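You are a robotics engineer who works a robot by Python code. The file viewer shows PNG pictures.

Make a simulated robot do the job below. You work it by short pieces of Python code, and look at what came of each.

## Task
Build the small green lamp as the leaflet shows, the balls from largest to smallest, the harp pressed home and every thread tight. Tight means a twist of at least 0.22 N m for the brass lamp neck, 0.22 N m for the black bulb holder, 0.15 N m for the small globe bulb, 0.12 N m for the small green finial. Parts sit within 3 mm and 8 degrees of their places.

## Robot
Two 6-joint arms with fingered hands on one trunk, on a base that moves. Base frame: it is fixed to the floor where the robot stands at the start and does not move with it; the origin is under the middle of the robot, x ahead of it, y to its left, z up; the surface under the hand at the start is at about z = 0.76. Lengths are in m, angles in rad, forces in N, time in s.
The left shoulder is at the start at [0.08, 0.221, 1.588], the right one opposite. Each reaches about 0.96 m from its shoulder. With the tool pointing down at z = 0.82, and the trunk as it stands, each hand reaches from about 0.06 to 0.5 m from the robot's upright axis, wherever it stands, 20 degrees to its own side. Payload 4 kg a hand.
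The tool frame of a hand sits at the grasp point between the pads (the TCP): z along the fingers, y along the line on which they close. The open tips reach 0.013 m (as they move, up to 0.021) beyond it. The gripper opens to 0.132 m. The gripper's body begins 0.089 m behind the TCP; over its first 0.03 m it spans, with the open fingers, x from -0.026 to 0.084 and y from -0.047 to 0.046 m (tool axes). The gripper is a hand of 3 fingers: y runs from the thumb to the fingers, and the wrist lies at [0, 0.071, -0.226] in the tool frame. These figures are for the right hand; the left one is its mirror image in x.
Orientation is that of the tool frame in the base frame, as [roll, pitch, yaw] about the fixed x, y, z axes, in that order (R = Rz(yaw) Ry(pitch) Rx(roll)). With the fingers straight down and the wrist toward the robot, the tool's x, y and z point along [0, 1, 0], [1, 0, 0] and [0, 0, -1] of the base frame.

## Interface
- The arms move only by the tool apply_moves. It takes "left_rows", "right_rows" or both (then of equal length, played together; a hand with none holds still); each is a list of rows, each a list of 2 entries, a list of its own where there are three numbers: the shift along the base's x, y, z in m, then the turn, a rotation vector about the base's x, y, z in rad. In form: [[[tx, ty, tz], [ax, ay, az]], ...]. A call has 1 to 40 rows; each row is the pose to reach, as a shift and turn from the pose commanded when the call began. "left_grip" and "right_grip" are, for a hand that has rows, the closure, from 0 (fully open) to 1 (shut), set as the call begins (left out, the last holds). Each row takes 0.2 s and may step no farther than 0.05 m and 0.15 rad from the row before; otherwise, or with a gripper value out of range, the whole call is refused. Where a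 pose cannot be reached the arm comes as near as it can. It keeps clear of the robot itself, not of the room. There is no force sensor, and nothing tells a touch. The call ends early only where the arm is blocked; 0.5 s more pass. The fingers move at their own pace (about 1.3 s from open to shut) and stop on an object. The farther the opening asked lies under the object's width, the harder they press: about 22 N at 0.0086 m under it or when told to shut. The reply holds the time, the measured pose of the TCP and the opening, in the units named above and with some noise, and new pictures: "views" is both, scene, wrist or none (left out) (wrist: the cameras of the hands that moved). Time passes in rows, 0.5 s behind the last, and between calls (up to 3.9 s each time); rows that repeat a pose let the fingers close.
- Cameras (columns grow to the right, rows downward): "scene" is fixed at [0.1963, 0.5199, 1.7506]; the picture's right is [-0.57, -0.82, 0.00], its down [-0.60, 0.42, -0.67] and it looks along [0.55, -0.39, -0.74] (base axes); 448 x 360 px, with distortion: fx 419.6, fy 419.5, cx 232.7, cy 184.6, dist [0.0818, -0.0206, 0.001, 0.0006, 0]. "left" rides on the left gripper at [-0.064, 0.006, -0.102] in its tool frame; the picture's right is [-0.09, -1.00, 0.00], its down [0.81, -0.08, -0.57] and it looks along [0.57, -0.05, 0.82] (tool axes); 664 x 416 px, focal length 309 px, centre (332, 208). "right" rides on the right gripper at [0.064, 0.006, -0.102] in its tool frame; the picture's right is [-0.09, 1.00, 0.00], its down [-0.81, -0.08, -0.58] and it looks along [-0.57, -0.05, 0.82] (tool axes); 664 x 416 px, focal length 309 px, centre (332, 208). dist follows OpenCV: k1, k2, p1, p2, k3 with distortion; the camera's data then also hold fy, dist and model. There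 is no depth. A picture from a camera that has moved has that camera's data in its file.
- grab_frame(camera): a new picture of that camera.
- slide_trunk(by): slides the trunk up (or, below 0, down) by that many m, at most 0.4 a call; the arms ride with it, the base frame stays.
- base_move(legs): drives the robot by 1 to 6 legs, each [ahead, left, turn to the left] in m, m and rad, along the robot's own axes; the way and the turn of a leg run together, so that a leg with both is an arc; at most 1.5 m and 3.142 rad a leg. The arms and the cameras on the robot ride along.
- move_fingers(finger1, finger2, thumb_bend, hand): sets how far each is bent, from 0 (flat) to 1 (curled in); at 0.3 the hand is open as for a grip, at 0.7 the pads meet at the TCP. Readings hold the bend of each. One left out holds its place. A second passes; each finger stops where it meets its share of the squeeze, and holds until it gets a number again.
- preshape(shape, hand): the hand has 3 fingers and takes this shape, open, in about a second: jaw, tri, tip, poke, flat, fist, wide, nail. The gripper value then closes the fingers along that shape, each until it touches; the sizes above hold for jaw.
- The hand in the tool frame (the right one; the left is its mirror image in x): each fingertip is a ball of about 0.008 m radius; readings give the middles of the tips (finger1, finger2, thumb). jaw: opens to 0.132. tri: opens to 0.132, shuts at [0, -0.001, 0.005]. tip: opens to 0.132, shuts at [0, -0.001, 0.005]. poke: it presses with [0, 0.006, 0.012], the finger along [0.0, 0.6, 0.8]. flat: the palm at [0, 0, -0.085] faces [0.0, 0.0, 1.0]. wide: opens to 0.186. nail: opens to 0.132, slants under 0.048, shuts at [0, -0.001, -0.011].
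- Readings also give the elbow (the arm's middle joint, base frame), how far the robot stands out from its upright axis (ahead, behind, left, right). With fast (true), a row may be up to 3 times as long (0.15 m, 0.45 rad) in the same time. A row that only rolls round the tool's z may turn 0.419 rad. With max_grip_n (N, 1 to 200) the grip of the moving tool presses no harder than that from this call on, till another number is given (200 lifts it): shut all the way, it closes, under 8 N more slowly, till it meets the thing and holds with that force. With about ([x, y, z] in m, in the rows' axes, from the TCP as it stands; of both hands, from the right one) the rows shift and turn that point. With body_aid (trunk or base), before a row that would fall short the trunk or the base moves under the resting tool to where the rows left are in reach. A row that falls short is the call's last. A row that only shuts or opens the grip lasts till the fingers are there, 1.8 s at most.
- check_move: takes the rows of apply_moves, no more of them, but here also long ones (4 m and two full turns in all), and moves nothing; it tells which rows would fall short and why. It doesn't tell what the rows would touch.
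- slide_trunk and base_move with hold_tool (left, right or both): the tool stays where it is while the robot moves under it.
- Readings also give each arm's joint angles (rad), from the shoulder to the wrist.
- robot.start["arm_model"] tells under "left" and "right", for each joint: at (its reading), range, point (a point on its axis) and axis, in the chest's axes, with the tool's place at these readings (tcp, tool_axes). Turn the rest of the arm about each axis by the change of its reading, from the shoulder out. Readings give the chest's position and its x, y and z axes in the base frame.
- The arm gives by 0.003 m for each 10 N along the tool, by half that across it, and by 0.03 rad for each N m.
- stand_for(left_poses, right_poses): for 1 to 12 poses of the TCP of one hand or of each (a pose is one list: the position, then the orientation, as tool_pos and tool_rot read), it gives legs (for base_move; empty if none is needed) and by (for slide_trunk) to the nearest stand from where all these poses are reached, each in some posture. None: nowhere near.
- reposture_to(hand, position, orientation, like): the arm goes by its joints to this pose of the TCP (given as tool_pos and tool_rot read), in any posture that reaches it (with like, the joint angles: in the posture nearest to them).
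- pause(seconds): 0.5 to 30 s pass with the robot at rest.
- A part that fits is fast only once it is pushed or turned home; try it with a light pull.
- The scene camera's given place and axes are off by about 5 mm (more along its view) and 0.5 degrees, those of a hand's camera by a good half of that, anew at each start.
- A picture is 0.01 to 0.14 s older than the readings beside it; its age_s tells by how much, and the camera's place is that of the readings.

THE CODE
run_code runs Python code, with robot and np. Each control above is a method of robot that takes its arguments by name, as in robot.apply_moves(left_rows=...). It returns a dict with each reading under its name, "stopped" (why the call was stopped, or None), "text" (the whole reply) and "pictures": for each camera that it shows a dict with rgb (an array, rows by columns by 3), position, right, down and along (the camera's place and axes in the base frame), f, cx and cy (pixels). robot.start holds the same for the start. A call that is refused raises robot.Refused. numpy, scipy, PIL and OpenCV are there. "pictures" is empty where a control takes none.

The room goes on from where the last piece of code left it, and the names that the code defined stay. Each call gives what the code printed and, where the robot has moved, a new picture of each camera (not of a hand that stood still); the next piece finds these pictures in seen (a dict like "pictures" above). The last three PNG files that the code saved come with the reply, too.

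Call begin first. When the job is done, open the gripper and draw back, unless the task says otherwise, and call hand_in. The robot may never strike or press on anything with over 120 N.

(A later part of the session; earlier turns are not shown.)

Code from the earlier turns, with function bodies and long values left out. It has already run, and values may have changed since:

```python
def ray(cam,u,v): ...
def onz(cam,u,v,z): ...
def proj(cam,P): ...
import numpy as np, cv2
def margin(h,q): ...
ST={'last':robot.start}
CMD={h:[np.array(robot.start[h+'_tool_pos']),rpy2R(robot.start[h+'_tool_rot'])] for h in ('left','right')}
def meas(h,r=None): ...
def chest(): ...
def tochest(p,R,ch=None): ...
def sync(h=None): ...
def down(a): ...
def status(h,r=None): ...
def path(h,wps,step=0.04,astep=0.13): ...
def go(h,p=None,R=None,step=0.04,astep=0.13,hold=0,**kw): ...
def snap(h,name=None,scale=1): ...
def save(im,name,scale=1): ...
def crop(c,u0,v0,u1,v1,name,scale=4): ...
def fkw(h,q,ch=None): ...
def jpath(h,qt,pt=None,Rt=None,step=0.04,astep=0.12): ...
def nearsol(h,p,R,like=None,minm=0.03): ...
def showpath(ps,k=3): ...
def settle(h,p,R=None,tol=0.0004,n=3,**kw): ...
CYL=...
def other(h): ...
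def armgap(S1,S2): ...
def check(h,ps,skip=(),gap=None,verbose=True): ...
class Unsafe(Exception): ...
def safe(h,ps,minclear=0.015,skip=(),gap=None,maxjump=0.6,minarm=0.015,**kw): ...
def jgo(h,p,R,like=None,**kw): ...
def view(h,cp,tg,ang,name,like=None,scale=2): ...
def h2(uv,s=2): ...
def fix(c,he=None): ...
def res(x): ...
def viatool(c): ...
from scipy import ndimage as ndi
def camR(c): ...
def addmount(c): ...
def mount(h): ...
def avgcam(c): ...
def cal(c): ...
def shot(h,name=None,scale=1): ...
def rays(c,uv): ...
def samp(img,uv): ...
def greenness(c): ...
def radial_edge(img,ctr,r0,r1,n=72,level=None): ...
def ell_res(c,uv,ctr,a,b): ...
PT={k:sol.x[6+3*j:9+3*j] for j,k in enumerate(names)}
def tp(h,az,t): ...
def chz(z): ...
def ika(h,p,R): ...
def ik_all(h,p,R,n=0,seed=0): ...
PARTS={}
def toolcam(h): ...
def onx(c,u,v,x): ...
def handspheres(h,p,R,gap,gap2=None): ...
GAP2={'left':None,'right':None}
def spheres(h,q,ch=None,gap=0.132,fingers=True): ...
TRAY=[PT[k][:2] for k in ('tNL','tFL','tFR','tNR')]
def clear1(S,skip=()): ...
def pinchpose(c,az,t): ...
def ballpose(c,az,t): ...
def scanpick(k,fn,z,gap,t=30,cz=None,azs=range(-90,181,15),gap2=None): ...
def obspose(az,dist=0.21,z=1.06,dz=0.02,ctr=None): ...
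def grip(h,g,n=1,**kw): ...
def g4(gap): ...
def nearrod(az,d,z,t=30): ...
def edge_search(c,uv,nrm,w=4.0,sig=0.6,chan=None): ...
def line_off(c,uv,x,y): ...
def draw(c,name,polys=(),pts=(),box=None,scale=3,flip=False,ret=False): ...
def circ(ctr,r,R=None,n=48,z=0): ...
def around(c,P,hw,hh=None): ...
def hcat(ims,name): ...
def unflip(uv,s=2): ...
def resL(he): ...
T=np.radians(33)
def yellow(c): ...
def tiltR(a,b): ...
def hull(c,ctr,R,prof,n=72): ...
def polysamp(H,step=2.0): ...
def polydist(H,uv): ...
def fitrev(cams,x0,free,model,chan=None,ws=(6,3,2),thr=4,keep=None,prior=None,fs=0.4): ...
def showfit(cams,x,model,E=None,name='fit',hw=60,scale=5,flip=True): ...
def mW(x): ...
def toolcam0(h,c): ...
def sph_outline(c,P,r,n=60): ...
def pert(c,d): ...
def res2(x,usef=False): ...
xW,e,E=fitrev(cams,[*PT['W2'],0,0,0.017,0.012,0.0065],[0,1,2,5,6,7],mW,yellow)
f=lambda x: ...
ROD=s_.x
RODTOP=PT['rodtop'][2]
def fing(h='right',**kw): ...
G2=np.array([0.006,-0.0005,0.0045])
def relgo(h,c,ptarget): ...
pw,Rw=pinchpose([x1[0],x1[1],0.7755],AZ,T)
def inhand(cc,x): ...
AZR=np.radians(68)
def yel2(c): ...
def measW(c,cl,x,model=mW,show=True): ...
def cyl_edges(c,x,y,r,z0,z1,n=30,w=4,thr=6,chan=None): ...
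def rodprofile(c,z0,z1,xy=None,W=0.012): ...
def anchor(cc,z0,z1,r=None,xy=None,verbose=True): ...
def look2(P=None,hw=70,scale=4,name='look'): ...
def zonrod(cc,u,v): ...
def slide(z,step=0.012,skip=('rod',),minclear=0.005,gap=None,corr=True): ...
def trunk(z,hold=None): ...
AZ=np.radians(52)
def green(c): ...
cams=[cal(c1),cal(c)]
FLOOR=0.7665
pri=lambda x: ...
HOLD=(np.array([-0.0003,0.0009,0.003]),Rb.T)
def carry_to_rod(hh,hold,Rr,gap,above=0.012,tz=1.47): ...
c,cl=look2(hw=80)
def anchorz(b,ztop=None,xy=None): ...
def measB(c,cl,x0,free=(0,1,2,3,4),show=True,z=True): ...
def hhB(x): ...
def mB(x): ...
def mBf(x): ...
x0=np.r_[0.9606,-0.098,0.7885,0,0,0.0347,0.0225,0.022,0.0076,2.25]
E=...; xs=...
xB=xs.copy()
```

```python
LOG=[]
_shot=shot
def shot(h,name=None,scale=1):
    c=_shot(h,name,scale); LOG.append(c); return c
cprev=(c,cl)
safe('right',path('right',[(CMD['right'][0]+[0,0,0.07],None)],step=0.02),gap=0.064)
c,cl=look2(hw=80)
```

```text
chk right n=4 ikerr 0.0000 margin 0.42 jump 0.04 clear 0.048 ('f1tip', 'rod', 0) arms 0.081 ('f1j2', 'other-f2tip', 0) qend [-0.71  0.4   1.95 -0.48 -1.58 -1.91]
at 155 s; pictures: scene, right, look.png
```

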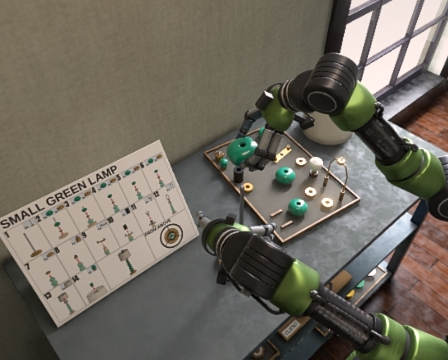

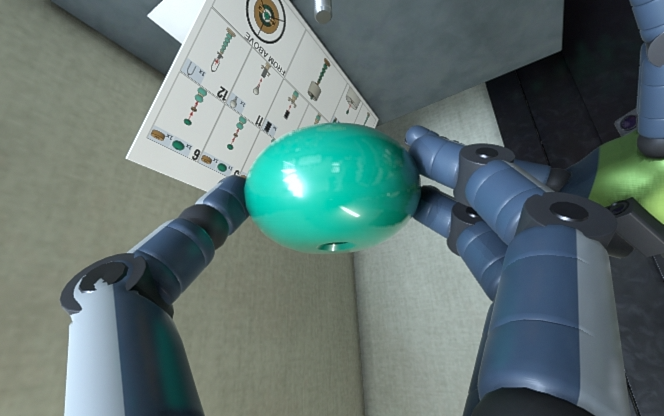

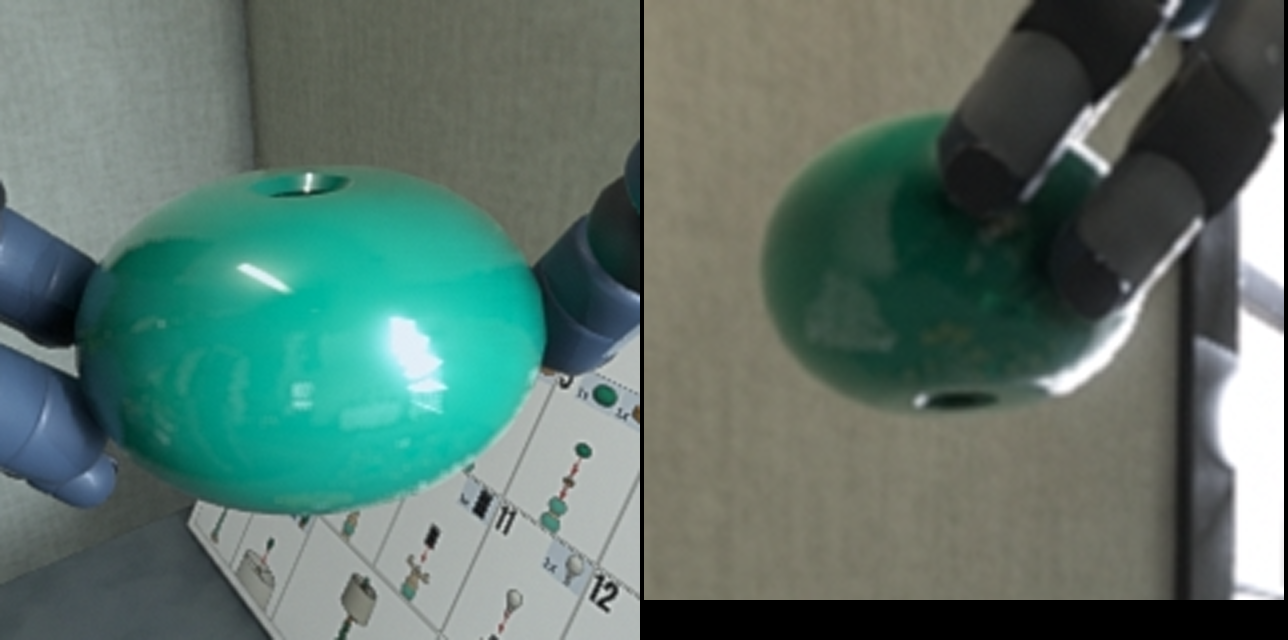

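```python
def hhB(x): return x[7]
def mB(x): # x,y,zc,ta,tb,a,b,hh,rh
    a,b,hh,rh=x[5:9]; th0=np.arccos(rh/a); th=np.linspace(-th0,th0,25)
    return x[:3],tiltR(x[3],x[4]),[([(a*np.cos(t),b*np.sin(t)) for t in th],True),([(rh,hh)],False)]
xB=np.r_[0,0,0,0,0,0.035,0.0238,0.022,0.0077]
safe('right',path('right',[(CMD['right'][0]+[0,0,-0.07],None,0.02),(CMD['right'][0]+[0,0,-0.078],None,0.004)]),gap=0.064,minclear=0.004)
c=shot('right'); cl=shot('left'); x1,off=measB(c,cl,xB,free=[0,1,2,5,6,7])
```

```text
chk right n=6 ikerr 0.0000 margin 0.46 jump 0.05 clear 0.031 ('f1tip', 'rod', 5) arms 0.071 ('f1j2', 'other-f2tip', 5) qend [-0.71  0.29  1.85 -0.48 -1.4  -1.81]
  anchor right shift 0.07 width 9.80
  anchor left shift 0.62 width 10.30
  anchor z 0.50
  fit [0.6995 0.1474 1.0857 0.     0.     0.0353 0.0236 0.0219 0.0077] 0.5798451632493169 
  bottom offset mm [1.0012 1.9505 5.6561] in tool [-0.0015  0.0011  0.0038]
at 157 s; pictures: scene, right, fit.png
```

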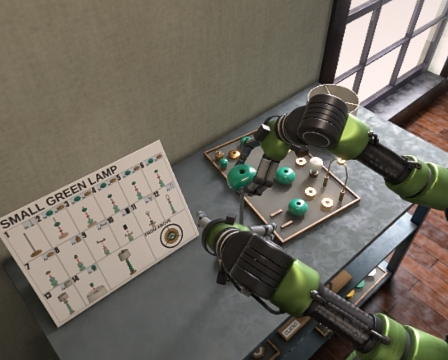

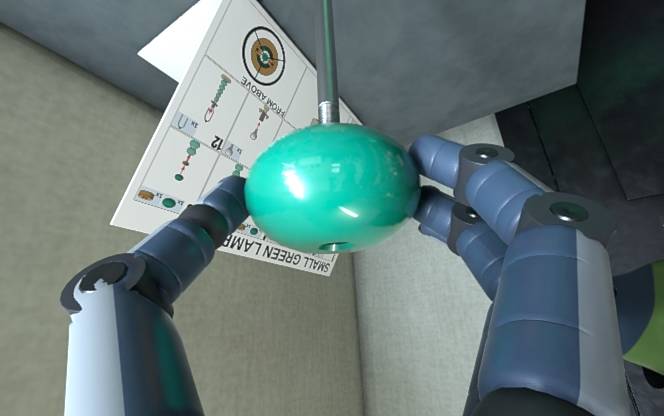

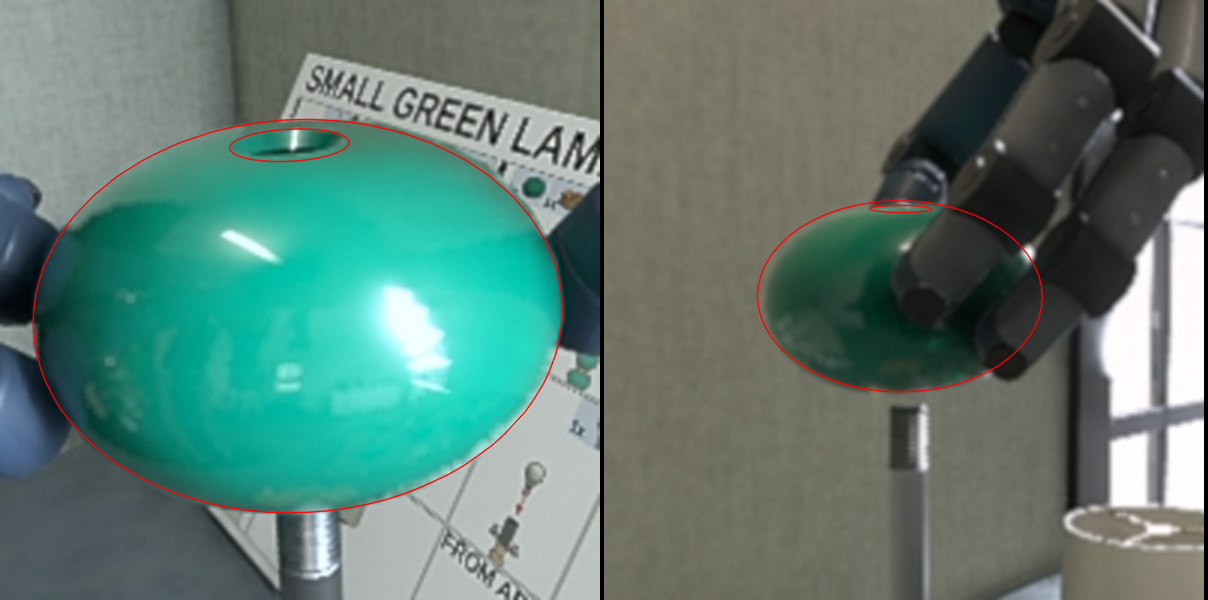

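```python
def side_edge(b,z,t0,W=0.004,dz=0.002,xy=None):
    xy=ROD[:2] if xy is None else xy
    v=np.array(xy)-b['position'][:2]; v/=np.linalg.norm(v); s=np.array([v[1],-v[0]]); ts=np.arange(t0-W,t0+W,0.0001); zz=np.linspace(z-dz,z+dz,7)
    P=np.array([[xy[0]+s[0]*t,xy[1]+s[1]*t,z] for t in ts for z in zz]); uv=proj(b,P); im=b['rgb'].astype(float)
    pf=np.stack([samp(im[...,k],uv).reshape(len(ts),-1).mean(1) for k in range(3)],1)
    g=np.linalg.norm(ndi.gaussian_filter1d(pf,4,axis=0,order=1,mode='nearest'),axis=1); return ts[g.argmax()]
def lat_of(b,u,v,xy=None):
    xy=ROD[:2] if xy is None else xy; o,d=ray(b,u,v); w=np.array(xy)-o[:2]; w/=np.linalg.norm(w); t=((np.array(xy)-o[:2])@w)/(d[:2]@w); P=o+d*t
    return (P[:2]-xy)@np.array([w[1],-w[0]]),P[2]
clr=LOG[1]; b=anchor(cal(clr),RODTOP-0.045,RODTOP-0.018)
box=around(cal(clr),cal(LOG[0])['tool'][0],80); u0,v0,u1,v1=[int(a) for a in box]; u1=min(u1,664); v1=min(v1,416)
hole=(u1-1-h2((958-644,401),4)[0],v1-1-h2((958-644,401),4)[1]); print('raised: hole',lat_of(b,*hole),'edge',side_edge(b,1.164,-0.035))
for k,zc in ((cprev[1],1.0935),(cl,1.0857)):
    b=anchor(cal(k),RODTOP-0.045,RODTOP-0.018); print(side_edge(b,zc,-0.035))
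for k,zc in ((cprev[0],1.0935),(c,1.0857)):
    a=anchor(cal(k),RODTOP-0.045,RODTOP-0.02); print('right',side_edge(a,zc,-0.036),side_edge(a,zc,0.036),lat_of(a,333.3,245.5))
```

```text
anchor left shift 0.62 width 10.50
raised: hole (np.float64(-0.00024245245721052667), np.float64(1.1419151423553968)) edge -0.036099999999999924
  anchor left shift 0.72 width 10.50
-0.035399999999999904
  anchor left shift 0.62 width 10.30
-0.03569999999999991
  anchor right shift -0.83 width 9.80
right -0.03609999999999988 0.03610000000000012 (np.float64(0.000814910577580111), np.float64(1.1153980215259636))
  anchor right shift 0.07 width 9.80
right -0.035799999999999874 0.03590000000000011 (np.float64(0.0007562718276884027), np.float64(1.1081839360905672))
at 157 s; pictures: none, as the robot has not moved
```

```python
XY=meas('right')[0][:2].copy(); XY=(XY+avgcam(c)['tool'][0][:2])/2; print(XY,CMD['right'][0])
go('right',CMD['right'][0]+[0,0,-0.011],step=0.002,hold=1); status('right')
if meas('right')[0][2]-CMD['right'][0][2]<0.003:
    go('right',CMD['right'][0]+[0,0,-0.012],step=0.003,hold=1); status('right')
c,cl=look2(hw=80)
```

```text
[0.6994 0.1439] [0.6986 0.1434 1.0865]
right t 158.5 pos [0.6994 0.1437 1.0773] err [0.8 0.3 1.8] rerr [-0.003 -0.003  0.003] gap 0.0613 q [-0.714, 0.271, 0.0, 1.852, -0.49, -1.382, -1.806] stop None
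right t 159.7 pos [0.6989 0.1442 1.0637] err [0.3 0.8 0.2] rerr [-0.003 -0.003  0.003] gap 0.0612 q [-0.716, 0.257, 0.0, 1.833, -0.494, -1.353, -1.789] stop None
at 160 s; pictures: scene, right, look.png
```

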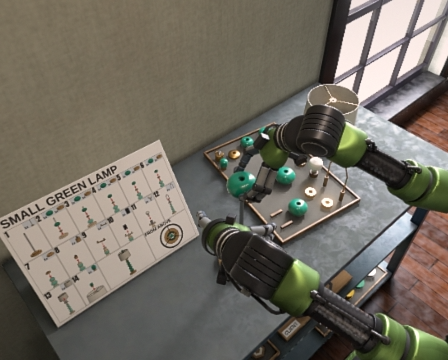

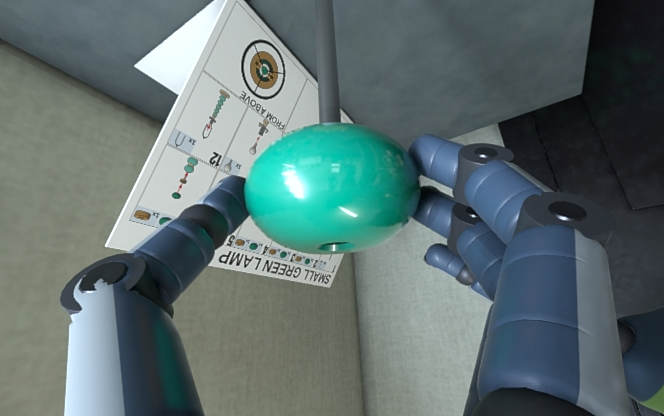

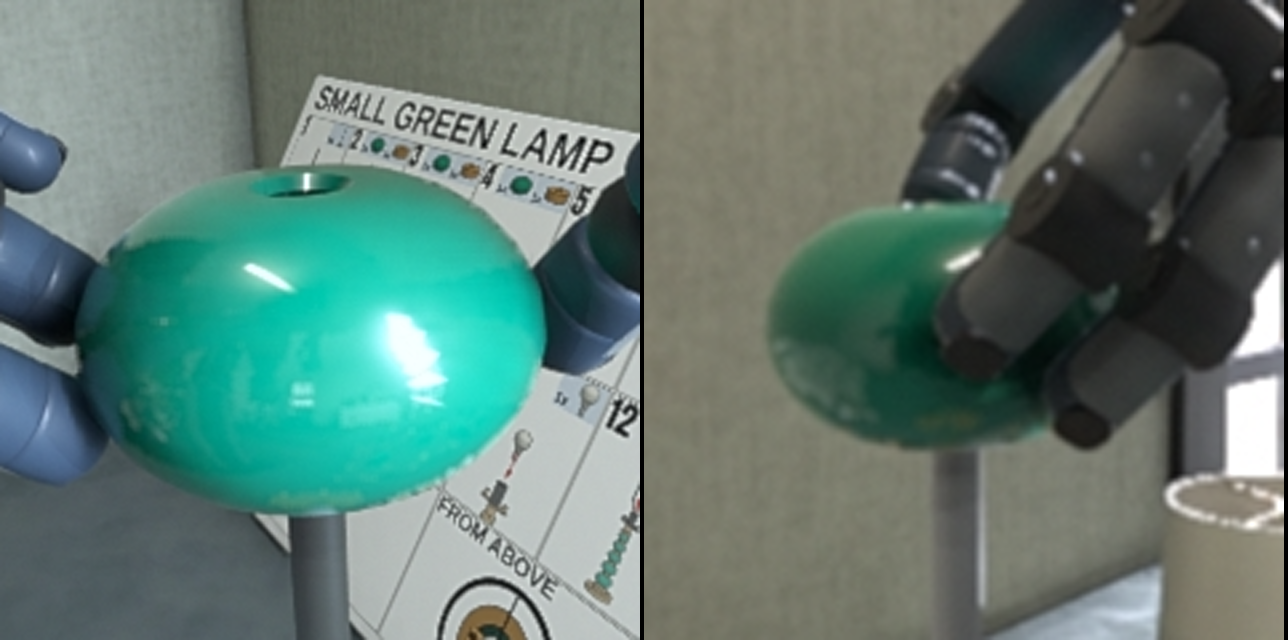

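```python
def slide_to(zend,gap,skip=('rod','lbase','stack')):
    z=meas('right')[0][2]; e0=z-CMD['right'][0][2]
    while z>zend+0.002:
        z=max(z-0.05,zend); slide(z,gap=gap,skip=skip)
        if meas('right')[0][2]-CMD['right'][0][2]>max(e0,1e-3)+0.0035: raise Unsafe('lagging')
def retreat(az=None,d=0.075,up=0.04):
    az=AZR if az is None else az
    back=-np.array([np.cos(az),np.sin(az),0]); p0=CMD['right'][0]
    safe('right',path('right',[(p0+back*0.01+[0,0,0.004],None,0.005),(p0+back*d+[0,0,up],None,0.02)]),skip=('lbase','stack'),minclear=0.004)
slide_to(0.8266+0.005,0.064)
go('right',CMD['right'][0]+[0,0,-0.0055],step=0.002,hold=1); status('right')
c=shot('right','a1',2)
```

```text
chk right n=5 ikerr 0.0000 margin 0.69 jump 0.04 clear 0.214 ('thtip', 'leaf', 4) arms 0.063 ('f1j1', 'other-f2tip', 2) qend [-0.71  0.22  1.72 -0.51 -1.22 -1.72]
right t 161.3 pos [0.6987 0.1437 1.0142] err [-0.2  0.5  0.7] rerr [-0.001 -0.006  0.002] gap 0.0612 q [-0.714, 0.209, 0.0, 1.742, -0.513, -1.232, -1.721] stop None
chk right n=5 ikerr 0.0000 margin 0.81 jump 0.04 clear 0.177 ('f1tip', 'table', 4) arms 0.066 ('f2j1', 'other-f2tip', 0) qend [-0.71  0.19  1.6  -0.54 -1.1  -1.64]
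right t 162.7 pos [0.698  0.1432 0.9639] err [-1.3 -0.1  0.9] rerr [-0.001 -0.006  0.002] gap 0.0613 q [-0.714, 0.183, 0.0, 1.63, -0.541, -1.11, -1.644] stop None
chk right n=5 ikerr 0.0000 margin 0.93 jump 0.05 clear 0.127 ('f1tip', 'table', 4) arms 0.050 ('fore', 'other-f2tip', 4) qend [-0.71  0.19  1.46 -0.58 -0.98 -1.55]
right t 164.3 pos [0.6997 0.1434 0.9146] err [-0.4 -0.3  1.8] rerr [-0.001 -0.006  0.002] gap 0.061 q [-0.714, 0.178, 0.0, 1.491, -0.585, -0.99, -1.557] stop None
chk right n=5 ikerr 0.0000 margin 1.05 jump 0.06 clear 0.076 ('f1tip', 'table', 4) arms 0.045 ('fore', 'other-f2tip', 2) qend [-0.71  0.21  1.29 -0.65 -0.85 -1.44]
right t 165.9 pos [0.6993 0.1443 0.8628] err [-0.7  0.4  0.9] rerr [-0.001 -0.006  0.002] gap 0.0615 q [-0.714, 0.192, 0.0, 1.321, -0.653, -0.862, -1.443] stop None
chk right n=3 ikerr 0.0000 margin 1.13 jump 0.07 clear 0.045 ('f1tip', 'table', 2) arms 0.049 ('fore', 'other-f2tip', 0) qend [-0.71  0.23  1.17 -0.71 -0.77 -1.35]
right t 166.9 pos [0.6992 0.1431 0.8308] err [-0.8 -0.6  0.1] rerr [-0.001 -0.006  0.002] gap 0.0615 q [-0.714, 0.211, 0.0, 1.206, -0.71, -0.785, -1.361] stop None
right t 168.0 pos [0.7005 0.1433 0.8262] err [ 0.5 -0.4  1. ] rerr [-0.001 -0.006  0.002] gap 0.0615 q [-0.714, 0.216, 0.0, 1.182, -0.723, -0.771, -1.342] stop None
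at 168 s; pictures: scene, right, a1.png
```

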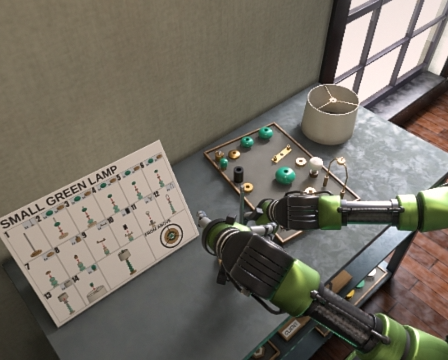

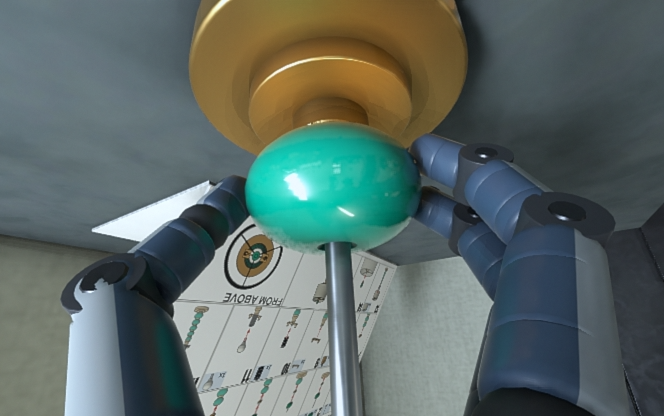

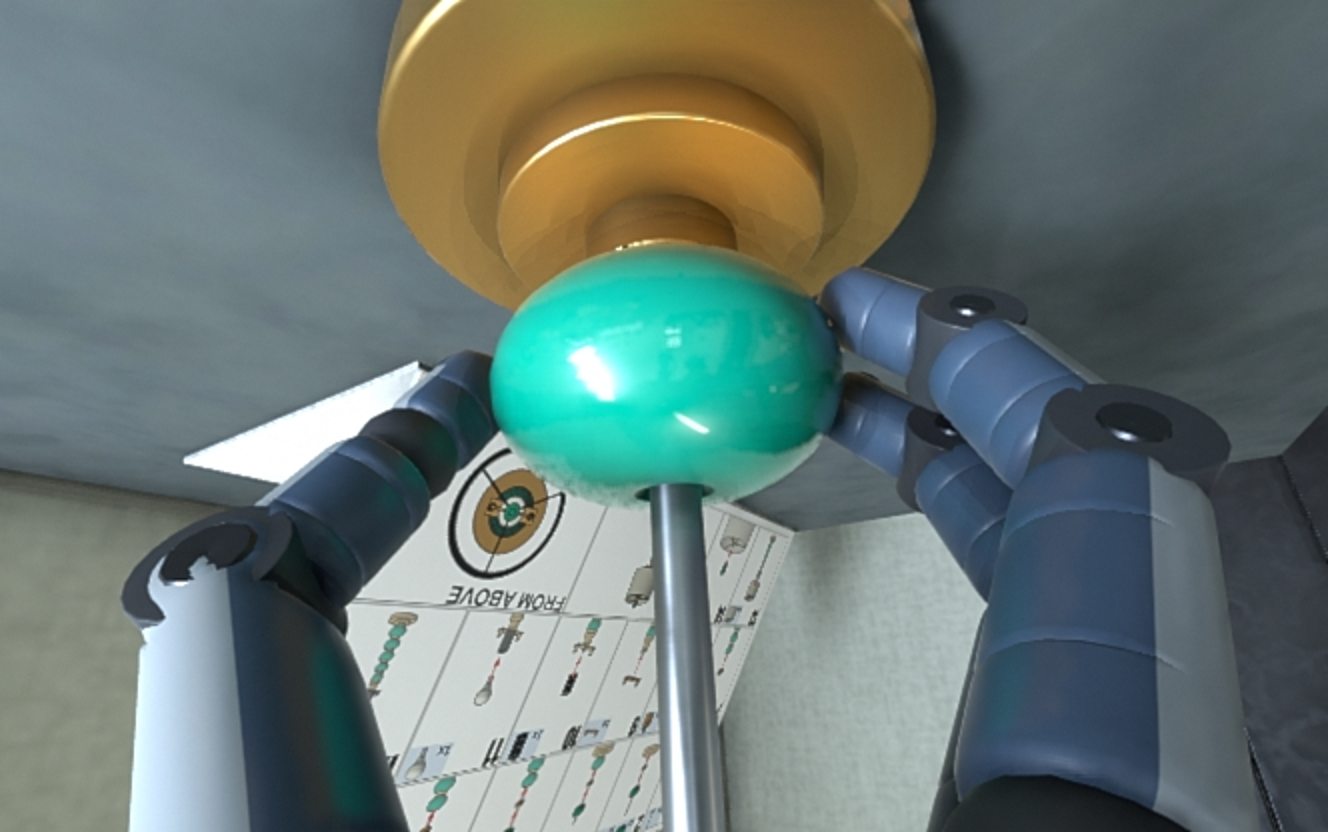

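```python
go('right',CMD['right'][0]+[0,0,-0.002],step=0.002,hold=1); status('right')
grip('right',g4(0.086),n=1); retreat(); CYL['stack']=[ROD[0],ROD[1],0.035,0.847]
c=shot('right','a1',2)
for k in ['W1','W3','W4','W5']: scanpick(k,pinchpose,0.7785,0.043,t=33,cz=1.40,azs=list(range(50,80,5)) if k=='W1' else range(-90,181,10),gap2=0.05)
```

```text
right t 168.4 pos [0.6988 0.1434 0.825 ] err [-1.2 -0.3  1.8] rerr [-0.001 -0.006  0.002] gap 0.0615 q [-0.714, 0.218, 0.0, 1.176, -0.726, -0.77, -1.339] stop None
chk right n=7 ikerr 0.0000 margin 1.02 jump 0.10 clear 0.026 ('palm', 'rod', 0) arms 0.061 ('fore', 'other-f2tip', 0) qend [-0.64  0.01  1.54 -0.58 -0.86 -1.55]
W1 50:m0.86 c-1(f1tip-rim0) | 55:m0.86 c1(f1tip-rim0) | 60:m0.86 c4(f1tip-rim0) | 65:m0.85 c3(thtip-hol) | 70:m0.83 c1(thtip-hol) | 75:m0.80 c-1(thtip-hol)
W3 -40:m0.19 c-22(thprox-bulb) | -30:m0.41 c-21(thprox-bulb) | -20:m0.47 c-11(thprox-bulb) | -10:m0.56 c-6(palm-bulb) | 0:m0.68 c-13(cam-harpA) | 10:m0.80 c-27(cam-harpA) | 20:m0.93 c-12(cam-harpA) | 30:m1.05 c-14(f1prox-bulb) | 40:m1.16 c-18(f1prox-bulb) | 50:m1.15 c-20(f1j1-bulb) | 60:m0.84 c-25(f1j1-bulb) | 70:m0.51 c-23(f1j1-bulb) | 80:m0.20 c-15(f1j1-bulb) | 90:m0.26 c-13(f2j1-bulb) | 100:m0.40 c-10(f2j1-bulb) | 110:m0.43 c-9(f2j2-bulb)
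W4 -80:m0.05 c5(thdist-W5) | -50:m0.00 c5(thj2-W5) | -40:m0.05 c7(thj2-W5) | -30:m0.12 c10(f1j1-B3) | -20:m0.22 c3(palm-harpC) | -10:m0.33 c-6(palm-harpC) | 0:m0.45 c-16(palm-harpC) | 10:m0.59 c-17(palm-harpC) | 20:m0.73 c-22(hand-harpC) | 30:m0.87 c-33(hand-harpC) | 40:m0.98 c-45(hand-harpC) | 50:m0.98 c-57(hand-harpC) | 60:m0.99 c-61(hand-harpC) | 70:m0.74 c-58(hand-harpC) | 80:m0.44 c-46(hand-harpC) | 90:m0.17 c-36(hand-harpA) | 100:m0.24 c-36(hand-harpA) | 110:m0.34 c-28(hand-harpA) | 120:m0.41 c-25(palm-harpA) | 130:m0.46 c-18(palm-harpA) | 140:m0.49 c-18(cam-bulb) | 150:m0.63 c-15(cam-bulb) | 160:m0.58 c-13(f1j1-harpA) | 170:m0.50 c-6(f1j1-harpA)
W5 -30:m0.05 c3(thtip-harpB) | -20:m0.16 c-0(thtip-harpB) | -10:m0.27 c-6(thj2-harpB) | 0:m0.41 c-13(thj2-harpB) | 10:m0.55 c-17(thj2-harpB) | 20:m0.70 c-21(thmid-harpB) | 30:m0.83 c-17(thj1-harpB) | 40:m0.82 c-19(palm-harpB) | 50:m0.82 c-18(palm-harpB) | 60:m0.83 c-24(palm-harpB) | 70:m0.71 c-26(hand-harpB) | 80:m0.40 c-28(hand-harpB) | 90:m0.14 c-35(hand-harpC) | 100:m0.25 c-44(hand-harpC) | 110:m0.34 c-51(hand-harpC) | 120:m0.41 c-54(hand-harpC) | 130:m0.45 c-50(hand-harpC) | 140:m0.47 c-42(hand-harpC) | 150:m0.54 c-35(hand-harpA) | 160:m0.46 c-26(hand-harpA) | 170:m0.38 c-27(cam-bulb) | 180:m0.31 c-22(palm-harpC)
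at 172 s; pictures: scene, right, a1.png
```

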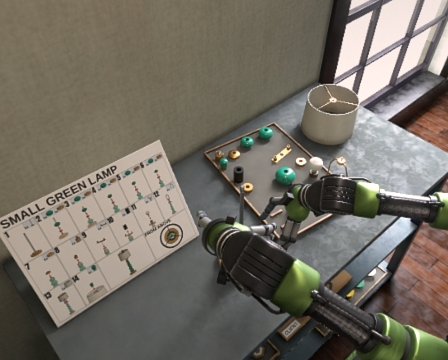

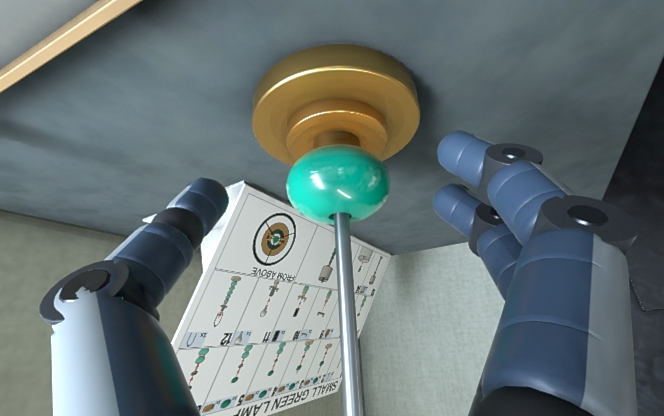

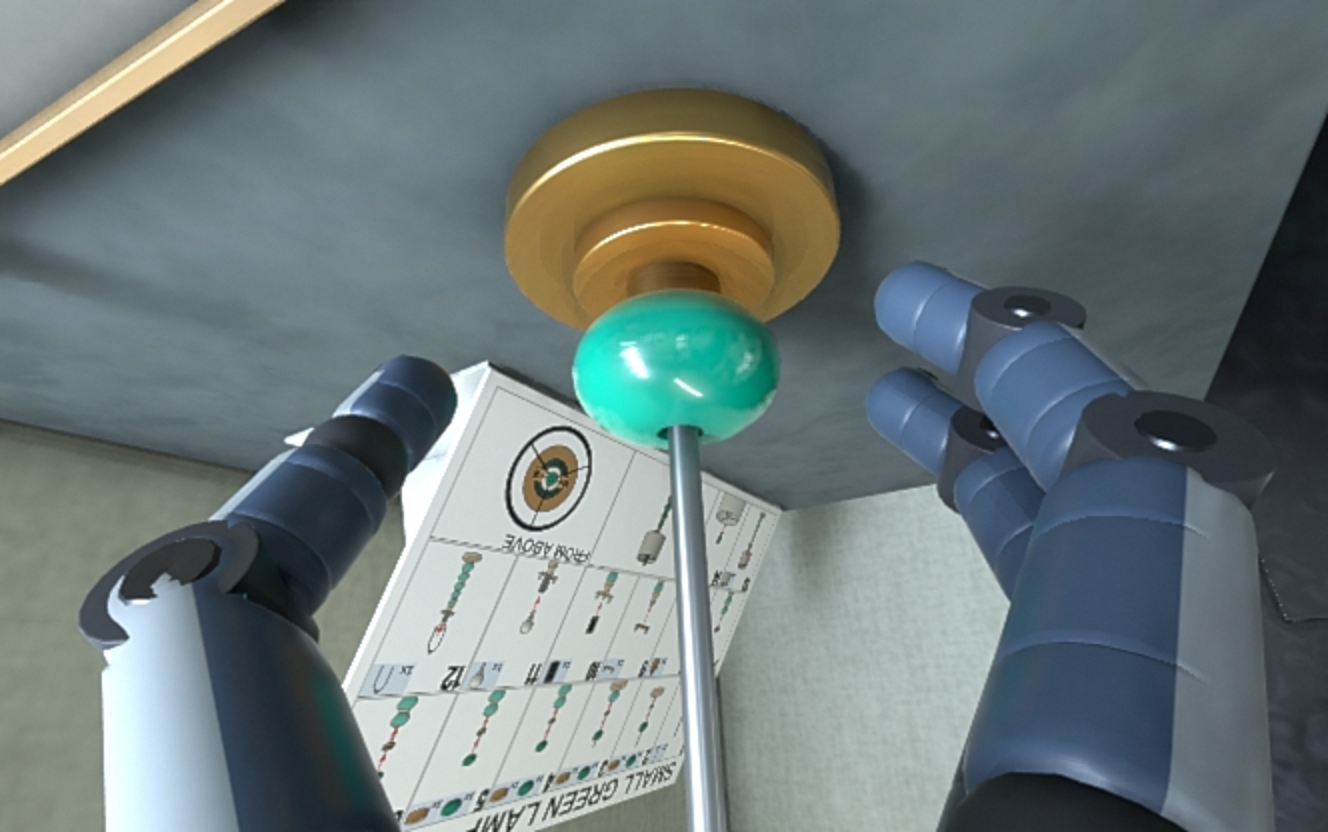

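```python
def bestpick(k,fn,z,gap,ts,czs,azs,gap2=None,top=6,h='right'):
    out=[]
    for t in ts:
        for az in azs:
            p,R=fn([PARTS[k][0],PARTS[k][1],z],np.radians(az),np.radians(t))
            cl=min([clear1(handspheres(h,p+[0,0,dz],R,gap,gap2),skip=(k,'floor')) for dz in (0,0.03,0.06)])
            if cl[0]<0.003: continue
            best=(0,None,None)
            for cz in czs:
                for q in ika(h,*tochest(p,R,chz(cz))):
                    if margin(h,q)>best[0]: best=(margin(h,q),cz,q)
            if best[0]>0.15: out.append((cl[0],az,t,cl[1],cl[2],best))
    out.sort(key=lambda o:-o[0])
    print(k)
    for o in out[:top]: print('  c%.1f az%d t%d %s-%s m%.2f cz%.2f'%(o[0]*1000,o[1],o[2],o[3],o[4],o[5][0],o[5][1]),np.round(o[5][2],1))
    return out
for k in ['W1','W3','W4','W5']:
    o=bestpick(k,pinchpose,0.7785,0.043,[0,10,20,33],[1.53,1.47,1.34],range(-180,180,10),gap2=0.05)
    print('   t33:',[(round(a[0]*1000),a[1],round(a[5][0],2),a[5][1]) for a in o if a[2]==33])
```

```text
W1
  c3.6 az60 t33 f1tip-rim0 m1.08 cz1.34 [-0.3  0.4  1.1 -0.4 -0.9 -1.7]
   t33: [(4, 60, np.float64(1.08), 1.34)]
W3
  c9.4 az40 t0 f2mid-B2 m0.63 cz1.34 [-0.1  0.6  0.9 -0.7 -1.4 -1.8]
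  c8.2 az30 t0 thdist-rim2 m0.54 cz1.34 [-0.1  0.7  0.8 -0.7 -1.5 -1.6]
  c7.2 az50 t0 f2mid-B2 m0.71 cz1.34 [-0.1  0.6  1.  -0.6 -1.3 -1.9]
  c7.1 az30 t10 thdist-rim2 m0.61 cz1.34 [-0.   0.5  1.1 -0.6 -1.4 -1.6]
  c7.1 az-20 t10 thdist-rim2 m0.22 cz1.34 [-0.1  0.8  0.6  2.6  1.8  2.4]
  c6.3 az20 t0 thdist-rim2 m0.47 cz1.34 [-0.1  0.7  0.7 -0.7 -1.5 -1.4]
   t33: []
W4
  c7.3 az-50 t20 thmid-harpC m0.26 cz1.47 [-0.3  0.6  0.5 -0.3 -1.7  0.1]
  c5.4 az-40 t33 thmid-harpC m0.29 cz1.47 [-0.4  0.5  0.7 -0.5 -1.7  0.1]
  c5.2 az-60 t20 thdist-W5 m0.15 cz1.47 [-0.2  0.8  0.2 -0.2 -1.6  0.3]
  c5.0 az-50 t33 thj2-W5 m0.31 cz1.47 [-0.3  0.6  0.5 -0.4 -1.7  0.3]
   t33: [(5, -40, np.float64(0.29), 1.47), (5, -50, np.float64(0.31), 1.47)]
W5
  c3.1 az-40 t20 f2tip-W4 m0.36 cz1.53 [-0.3  0.4  0.7 -0.4 -1.7 -0. ]
  c3.1 az-30 t20 thtip-harpB m0.38 cz1.53 [-0.3  0.3  0.8 -0.5 -1.6 -0.2]
   t33: []
at 172 s; pictures: none, as the robot has not moved
```

```python
def hover_spacer(k,az,t=33,tz=None,via=None):
    global AZ,Rw,xw
    AZ=np.radians(az); pw,Rw=pinchpose([PARTS[k][0],PARTS[k][1],0.7788],AZ,np.radians(t))
    grip('right',g4(0.048),max_grip_n=10)
    if via is not None: safe('right',path('right',[(v,R_ if R_ is not None else Rw) for v,R_ in via]))
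    if tz is not None and abs(chest()[0][2]-tz)>0.01: trunk(tz)
    safe('right',path('right',[(pw+[0,0,0.16],Rw),(pw+[0,0,0.065],Rw,0.03)]),minclear=0.004)
    fing(finger1=0.585,thumb_bend=0.585,finger2=0.56); GAP2['right']=0.049
    c=shot('right'); cA=cal(c); x=xW.copy(); x[:3]=[PARTS[k][0],PARTS[k][1],0.7785]; x[3:5]=0
    xw,e,_=fitrev([cA],x,[0,1],mW,yellow); print(k,xw[:3],e,'prior',PARTS[k][:2]); showfit([cA],xw,mW,hw=130,scale=3)
    return c
p0=CMD['right'][0]
c=hover_spacer('W1',62,tz=1.38,via=[((0.70,0.02,0.96),CMD['right'][1]),((0.80,-0.03,1.03),None)])
```

```text
chk right n=7 ikerr 0.0000 margin 0.67 jump 0.12 clear 0.058 ('f2tip', 'stack', 0) arms 0.132 ('fore', 'other-f2tip', 0) qend [-0.3   0.22  1.8  -0.33 -1.34 -1.82]
trunk [0.1804, -0.0684, 1.3819] None
chk right n=7 ikerr 0.0000 margin 0.71 jump 0.13 clear 0.021 ('thtip', 'hol', 6) arms 0.247 ('fore', 'other-f2tip', 6) qend [-0.26  0.44  1.21 -0.36 -0.97 -1.73]
{'finger1': 0.585, 'thumb_bend': 0.585, 'finger2': 0.56} [[0.0118, 0.028, 0.0057], [-0.0124, 0.0315, 0.0051], [0.0004, -0.0294, 0.0038]] [0.58, 0.56, 0.58] 0.0432 None
W1 [ 0.8929 -0.0182  0.7785] 0.31347655755594417 prior [np.float64(0.8927118804942857), np.float64(-0.017873683099791916)]
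at 180 s; pictures: scene, right, left, fit.png
```

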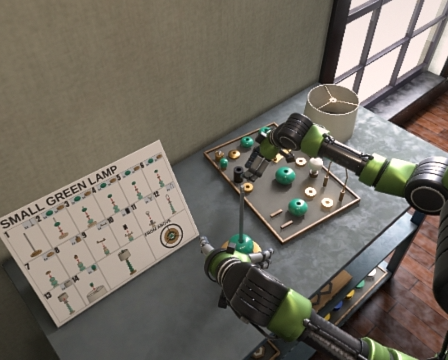

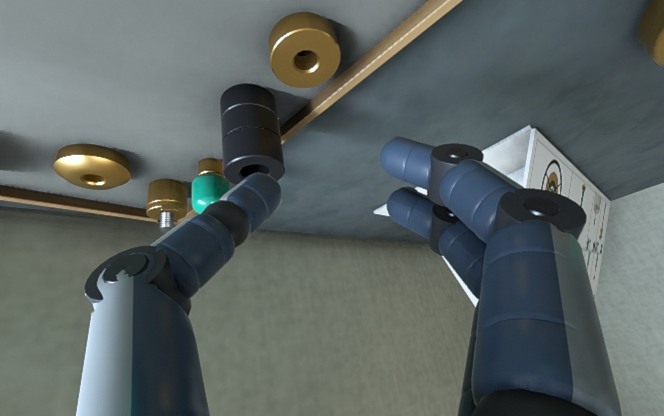

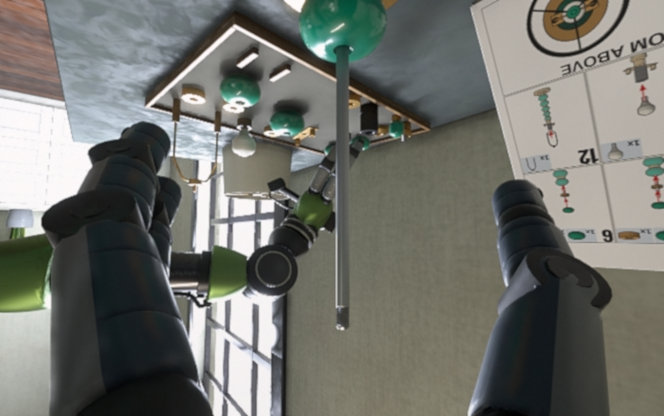

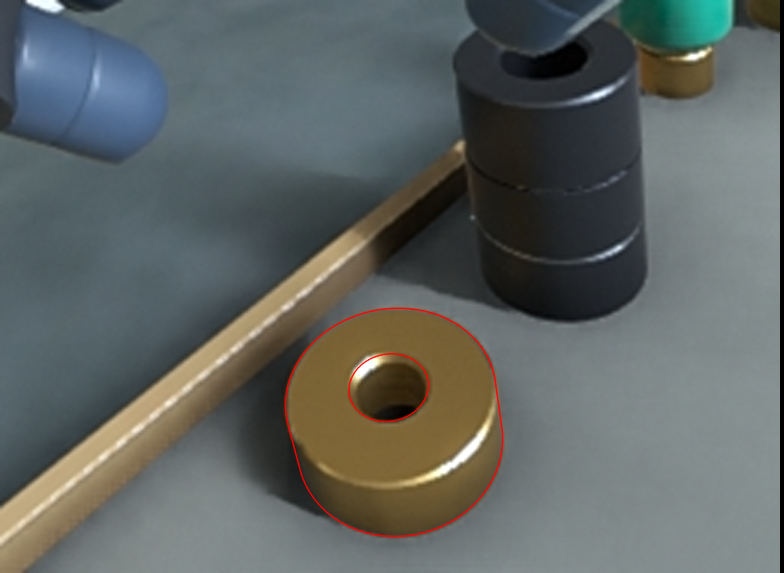

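```python
cA=cal(c)
def mH(x): r,h=x[5],x[6]; return x[:3],tiltR(x[3],x[4]),[([(r,0),(r,h)],True)]
xH,e,E=fitrev([cA],[*PT['hol'][:2],FLOOR,0,0,0.0155,0.049],[0,1,5,6],mH,None,ws=(4,3,2)); print(xH,e); showfit([cA],xH,mH,E,hw=70,scale=5)
PARTS['hol']=[xH[0],xH[1],xH[5],FLOOR+xH[6]]
print('rim inner bottom',[onz(cA,u,v,FLOOR) for u,v in [(283,134),(310,106)]],'rim top outer',[onz(cA,u,v,0.7785) for u,v in [(282,147),(462,0)]],TRAY[0],TRAY[1])
_hs=handspheres
def handspheres(h,p,R,gap,gap2=None):
    S=_hs(h,p,R,gap,gap2); sx=1 if h=='right' else -1
    for x,sg,nm,g in [(0.012*sx,1,'f1',gap),(-0.012*sx,1,'f2',gap if gap2 is None else gap2),(0,-1,'th',gap)]:
        for dx in (-0.003,0.003): S.append((p+R@np.array([x+dx,sg*(g/2+0.008+0.002),0.0135]),0.003,nm+'nailtip'))
    return S
for az in (58,60,62,64,66):
    p,R=pinchpose([xw[0],xw[1],0.7788],np.radians(az),T); S=handspheres('right',p,R,0.0414,0.047)
    print(az,clear1([s_ for s_ in S if s_[2][:2]=='th'],skip=('W1','floor')),clear1([s_ for s_ in S if s_[2][:1]=='f'],skip=('W1','floor')))
```

```text
[ 0.9428 -0.0178  0.7665  0.      0.      0.0159  0.0474] 0.11156072926461036
rim inner bottom [array([0.9538, 0.0169, 0.7665]), array([0.9226, 0.0141, 0.7665])] rim top outer [array([0.9538, 0.0143, 0.7785]), array([0.827 , 0.0151, 0.7785])] [0.6706 0.0214] [1.1052 0.0099]
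58 (0.004279052192025213, 'thnailtip', 'hol') (0.0015259455658408723, 'f1nailtip', 'rim0')
60 (0.0034238645538926206, 'thnailtip', 'hol') (0.0017761486761679332, 'f2nailtip', 'rim0')
62 (0.0026202201852691944, 'thnailtip', 'hol') (0.001658803767727898, 'f2nailtip', 'rim0')
64 (0.0018751362705801715, 'thnailtip', 'hol') (0.0015970196133863997, 'f2nailtip', 'rim0')
66 (0.0011960844917167915, 'thnailtip', 'hol') (0.0015918495840886475, 'f2nailtip', 'rim0')
at 180 s; pictures: fit.png
```

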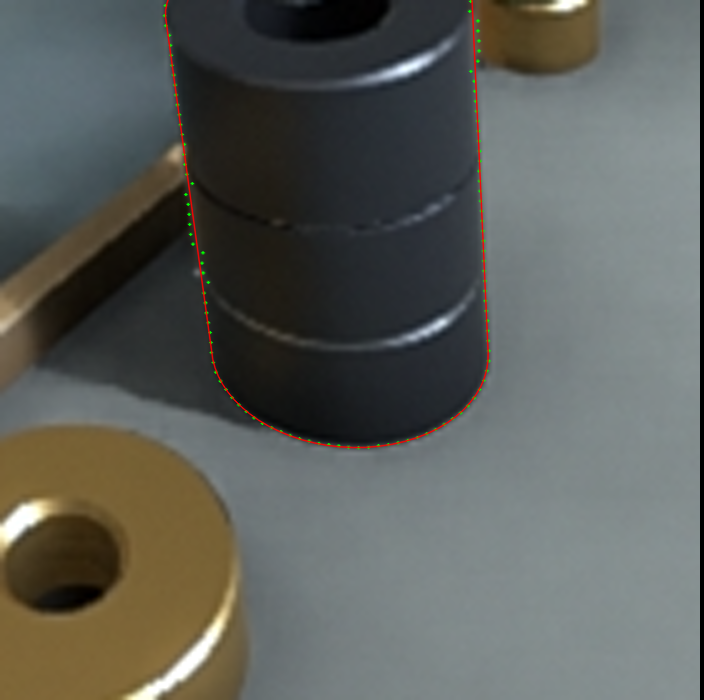

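```python
def descend_spacer(k,c,az=None,t=33,minclear=0.0005):
    global xw,Rw
    az=AZ if az is None else np.radians(az)
    pw,Rw=pinchpose([xw[0],xw[1],0.7790],az,np.radians(t)); pc=relgo('right',c,pw)
    safe('right',path('right',[(pc+[0,0,0.05],Rw),(pc+[0,0,0.012],None,0.012)]),skip=(k,'floor'),gap=0.0414,minclear=minclear)
    c=shot('right'); cA=cal(c); xw,e,_=fitrev([cA],xw,[0,1],mW,yellow); print(k,xw[:3],e)
    pw,Rw=pinchpose([xw[0],xw[1],0.7790],az,np.radians(t)); pc2=relgo('right',c,pw); print('corr',(pc2-pc)*1000); pc=(pc+2*pc2)/3
    safe('right',path('right',[(pc,None,0.004)]),skip=(k,'floor'),gap=0.0414,minclear=minclear); status('right')
    c=shot('right'); cA=cal(c); x1,e,_=fitrev([cA],xw,[0,1,2],mW,yellow); p_,R_=cA['tool']; print('spacer top - pinch centre',(x1[:3]-(p_+R_@G2))*1000,e)
    showfit([cA],x1,mW,hw=130,scale=3); return c
fing(finger2=0.48); GAP2['right']=0.072
c=descend_spacer('W1',c,61)
```

```text
{'finger2': 0.48} [[0.0118, 0.028, 0.0057], [-0.0121, 0.0434, 0.0045], [0.0004, -0.0294, 0.0038]] [0.58, 0.48, 0.58] 0.0432 None
chk right n=5 ikerr 0.0000 margin 1.00 jump 0.07 clear 0.004 ('thnailtip', 'hol', 4) arms 0.234 ('fore', 'other-f2nailtip', 4) qend [-0.26  0.45  1.04 -0.42 -0.84 -1.63]
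W1 [ 0.8918 -0.0177  0.7785] 0.3003420136848831
corr [ 0.2299 -1.2684 -0.6113]
chk right n=4 ikerr 0.0000 margin 0.95 jump 0.04 clear 0.002 ('f1nailtip', 'rim0', 1) arms 0.234 ('fore', 'other-f2nailtip', 3) qend [-0.26  0.46  0.99 -0.44 -0.8  -1.61]
right t 183.7 pos [ 0.8951 -0.0155  0.7849] err [ 1.1  0.8 -1.1] rerr [-0.003  0.     0.002] gap 0.0432 q [-0.26, 0.449, 0.0, 1.014, -0.435, -0.806, -1.613] stop None
spacer top - pinch centre [ 0.0104 -0.1015 -0.0863] 0.41059936300848676
at 184 s; pictures: scene, right, fit.png
```

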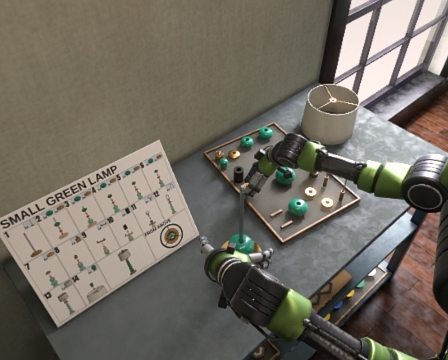

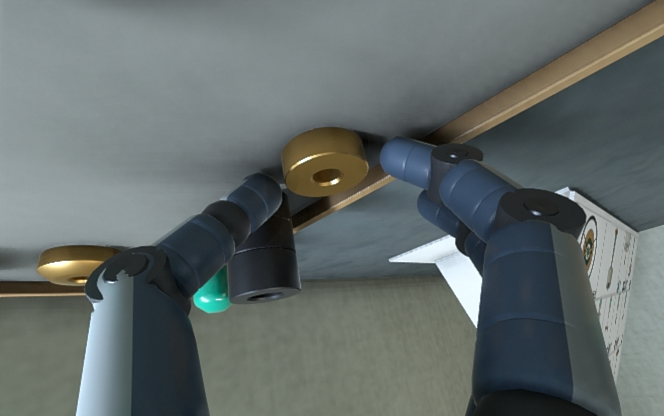

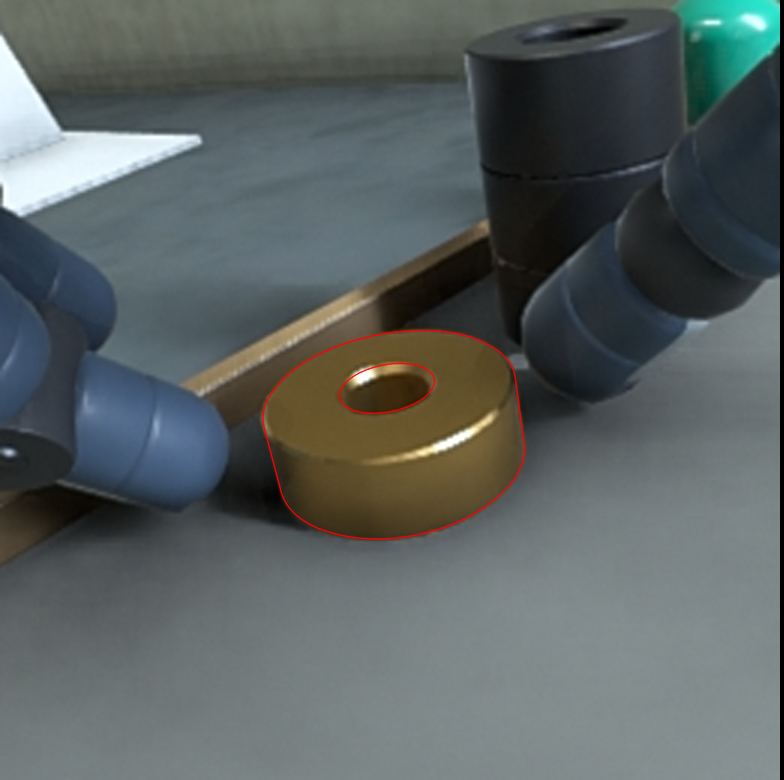

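```python
def pinch_lift(k):
    global HOLD,x1
    fing(finger1=0.66,thumb_bend=0.66)
    go('right',CMD['right'][0]+[0,0,0.02],step=0.005); status('right'); print(ST['last']['right_fingertips'])
    c=shot('right'); cA=cal(c); p_,R_=cA['tool']; x1=xW.copy(); x1[:3]=p_+R_@G2+[0,0,-0.001]; x1[3:5]=0
    x1,e1,_=fitrev([cA],x1,[0,1,2,3,4],mW,yellow); print(x1[:5],e1,(x1[:3]-(p_+R_@G2))*1000)
    HOLD=inhand(cA,x1); print('hold',HOLD[0]); showfit([cA],x1,mW,hw=130,scale=3); PARTS.pop(k,None)
pinch_lift('W1')
```

```text
{'finger1': 0.66, 'thumb_bend': 0.66} [[0.0118, 0.0274, 0.0064], [-0.0121, 0.0434, 0.0045], [0.0003, -0.0173, 0.0049]] [0.58, 0.48, 0.66] 0.0309 None
right t 186.5 pos [ 0.8953 -0.0154  0.8055] err [ 1.3  0.9 -0.5] rerr [-0.001 -0.001  0.001] gap 0.0307 q [-0.26, 0.436, 0.0, 1.093, -0.41, -0.864, -1.649] stop None
[[0.0116, 0.0305, 0.0076], [-0.0121, 0.0434, 0.0045], [0.0003, -0.0139, 0.004]]
[ 0.896  -0.0158  0.797   0.0329 -0.1093] 0.5103995059816668 [ 2.7466  1.876  -1.8371]
hold [ 0.0042 -0.0016  0.0077]
at 186 s; pictures: scene, right, fit.png
```

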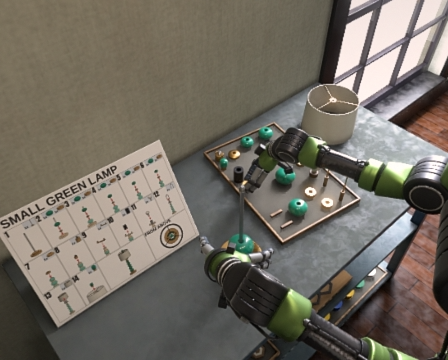

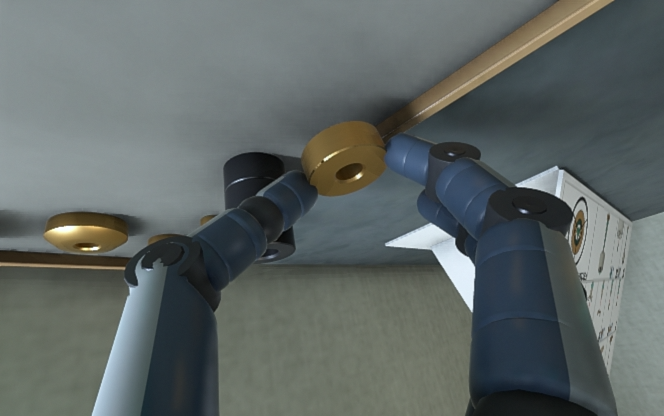

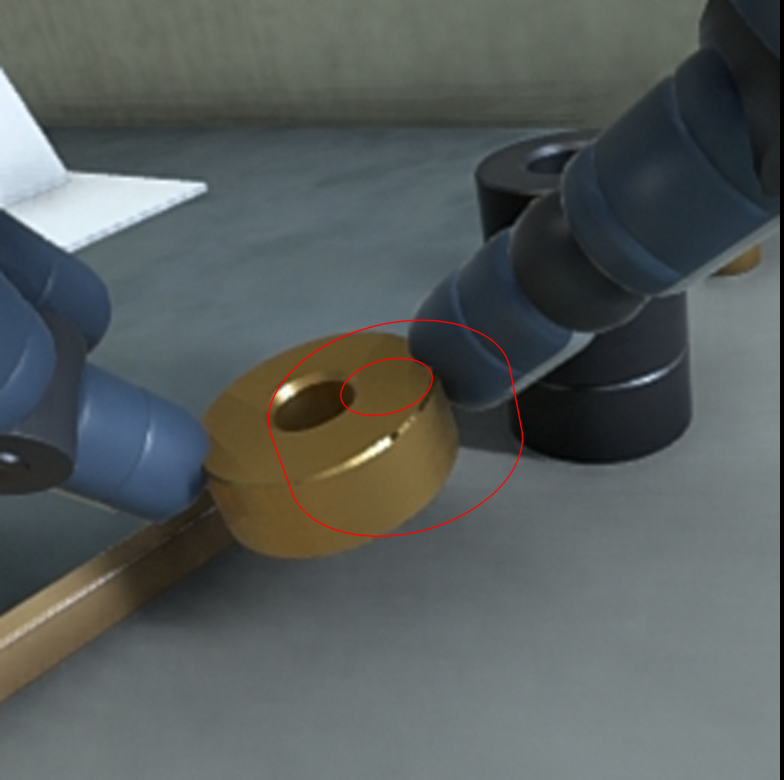

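```python
c=LOG[-1]; cA=cal(c); p_,R_=cA['tool']; x1=xW.copy(); x1[:3]=p_+R_@np.array([0.006,0.0085,0.007]); x1[3:5]=[-0.1,-0.1]
x1,e1,_=fitrev([cA],x1,[0,1,2,3,4],mW,yellow,ws=(8,5,3,2)); print(x1[:5],e1); HOLD=inhand(cA,x1); print(HOLD[0]); showfit([cA],x1,mW,hw=130,scale=3)
```

```text
[ 0.8856 -0.0121  0.799  -0.0568 -0.131 ] 0.1458693089318217
[0.0071 0.0088 0.005 ]
at 186 s; pictures: fit.png
```

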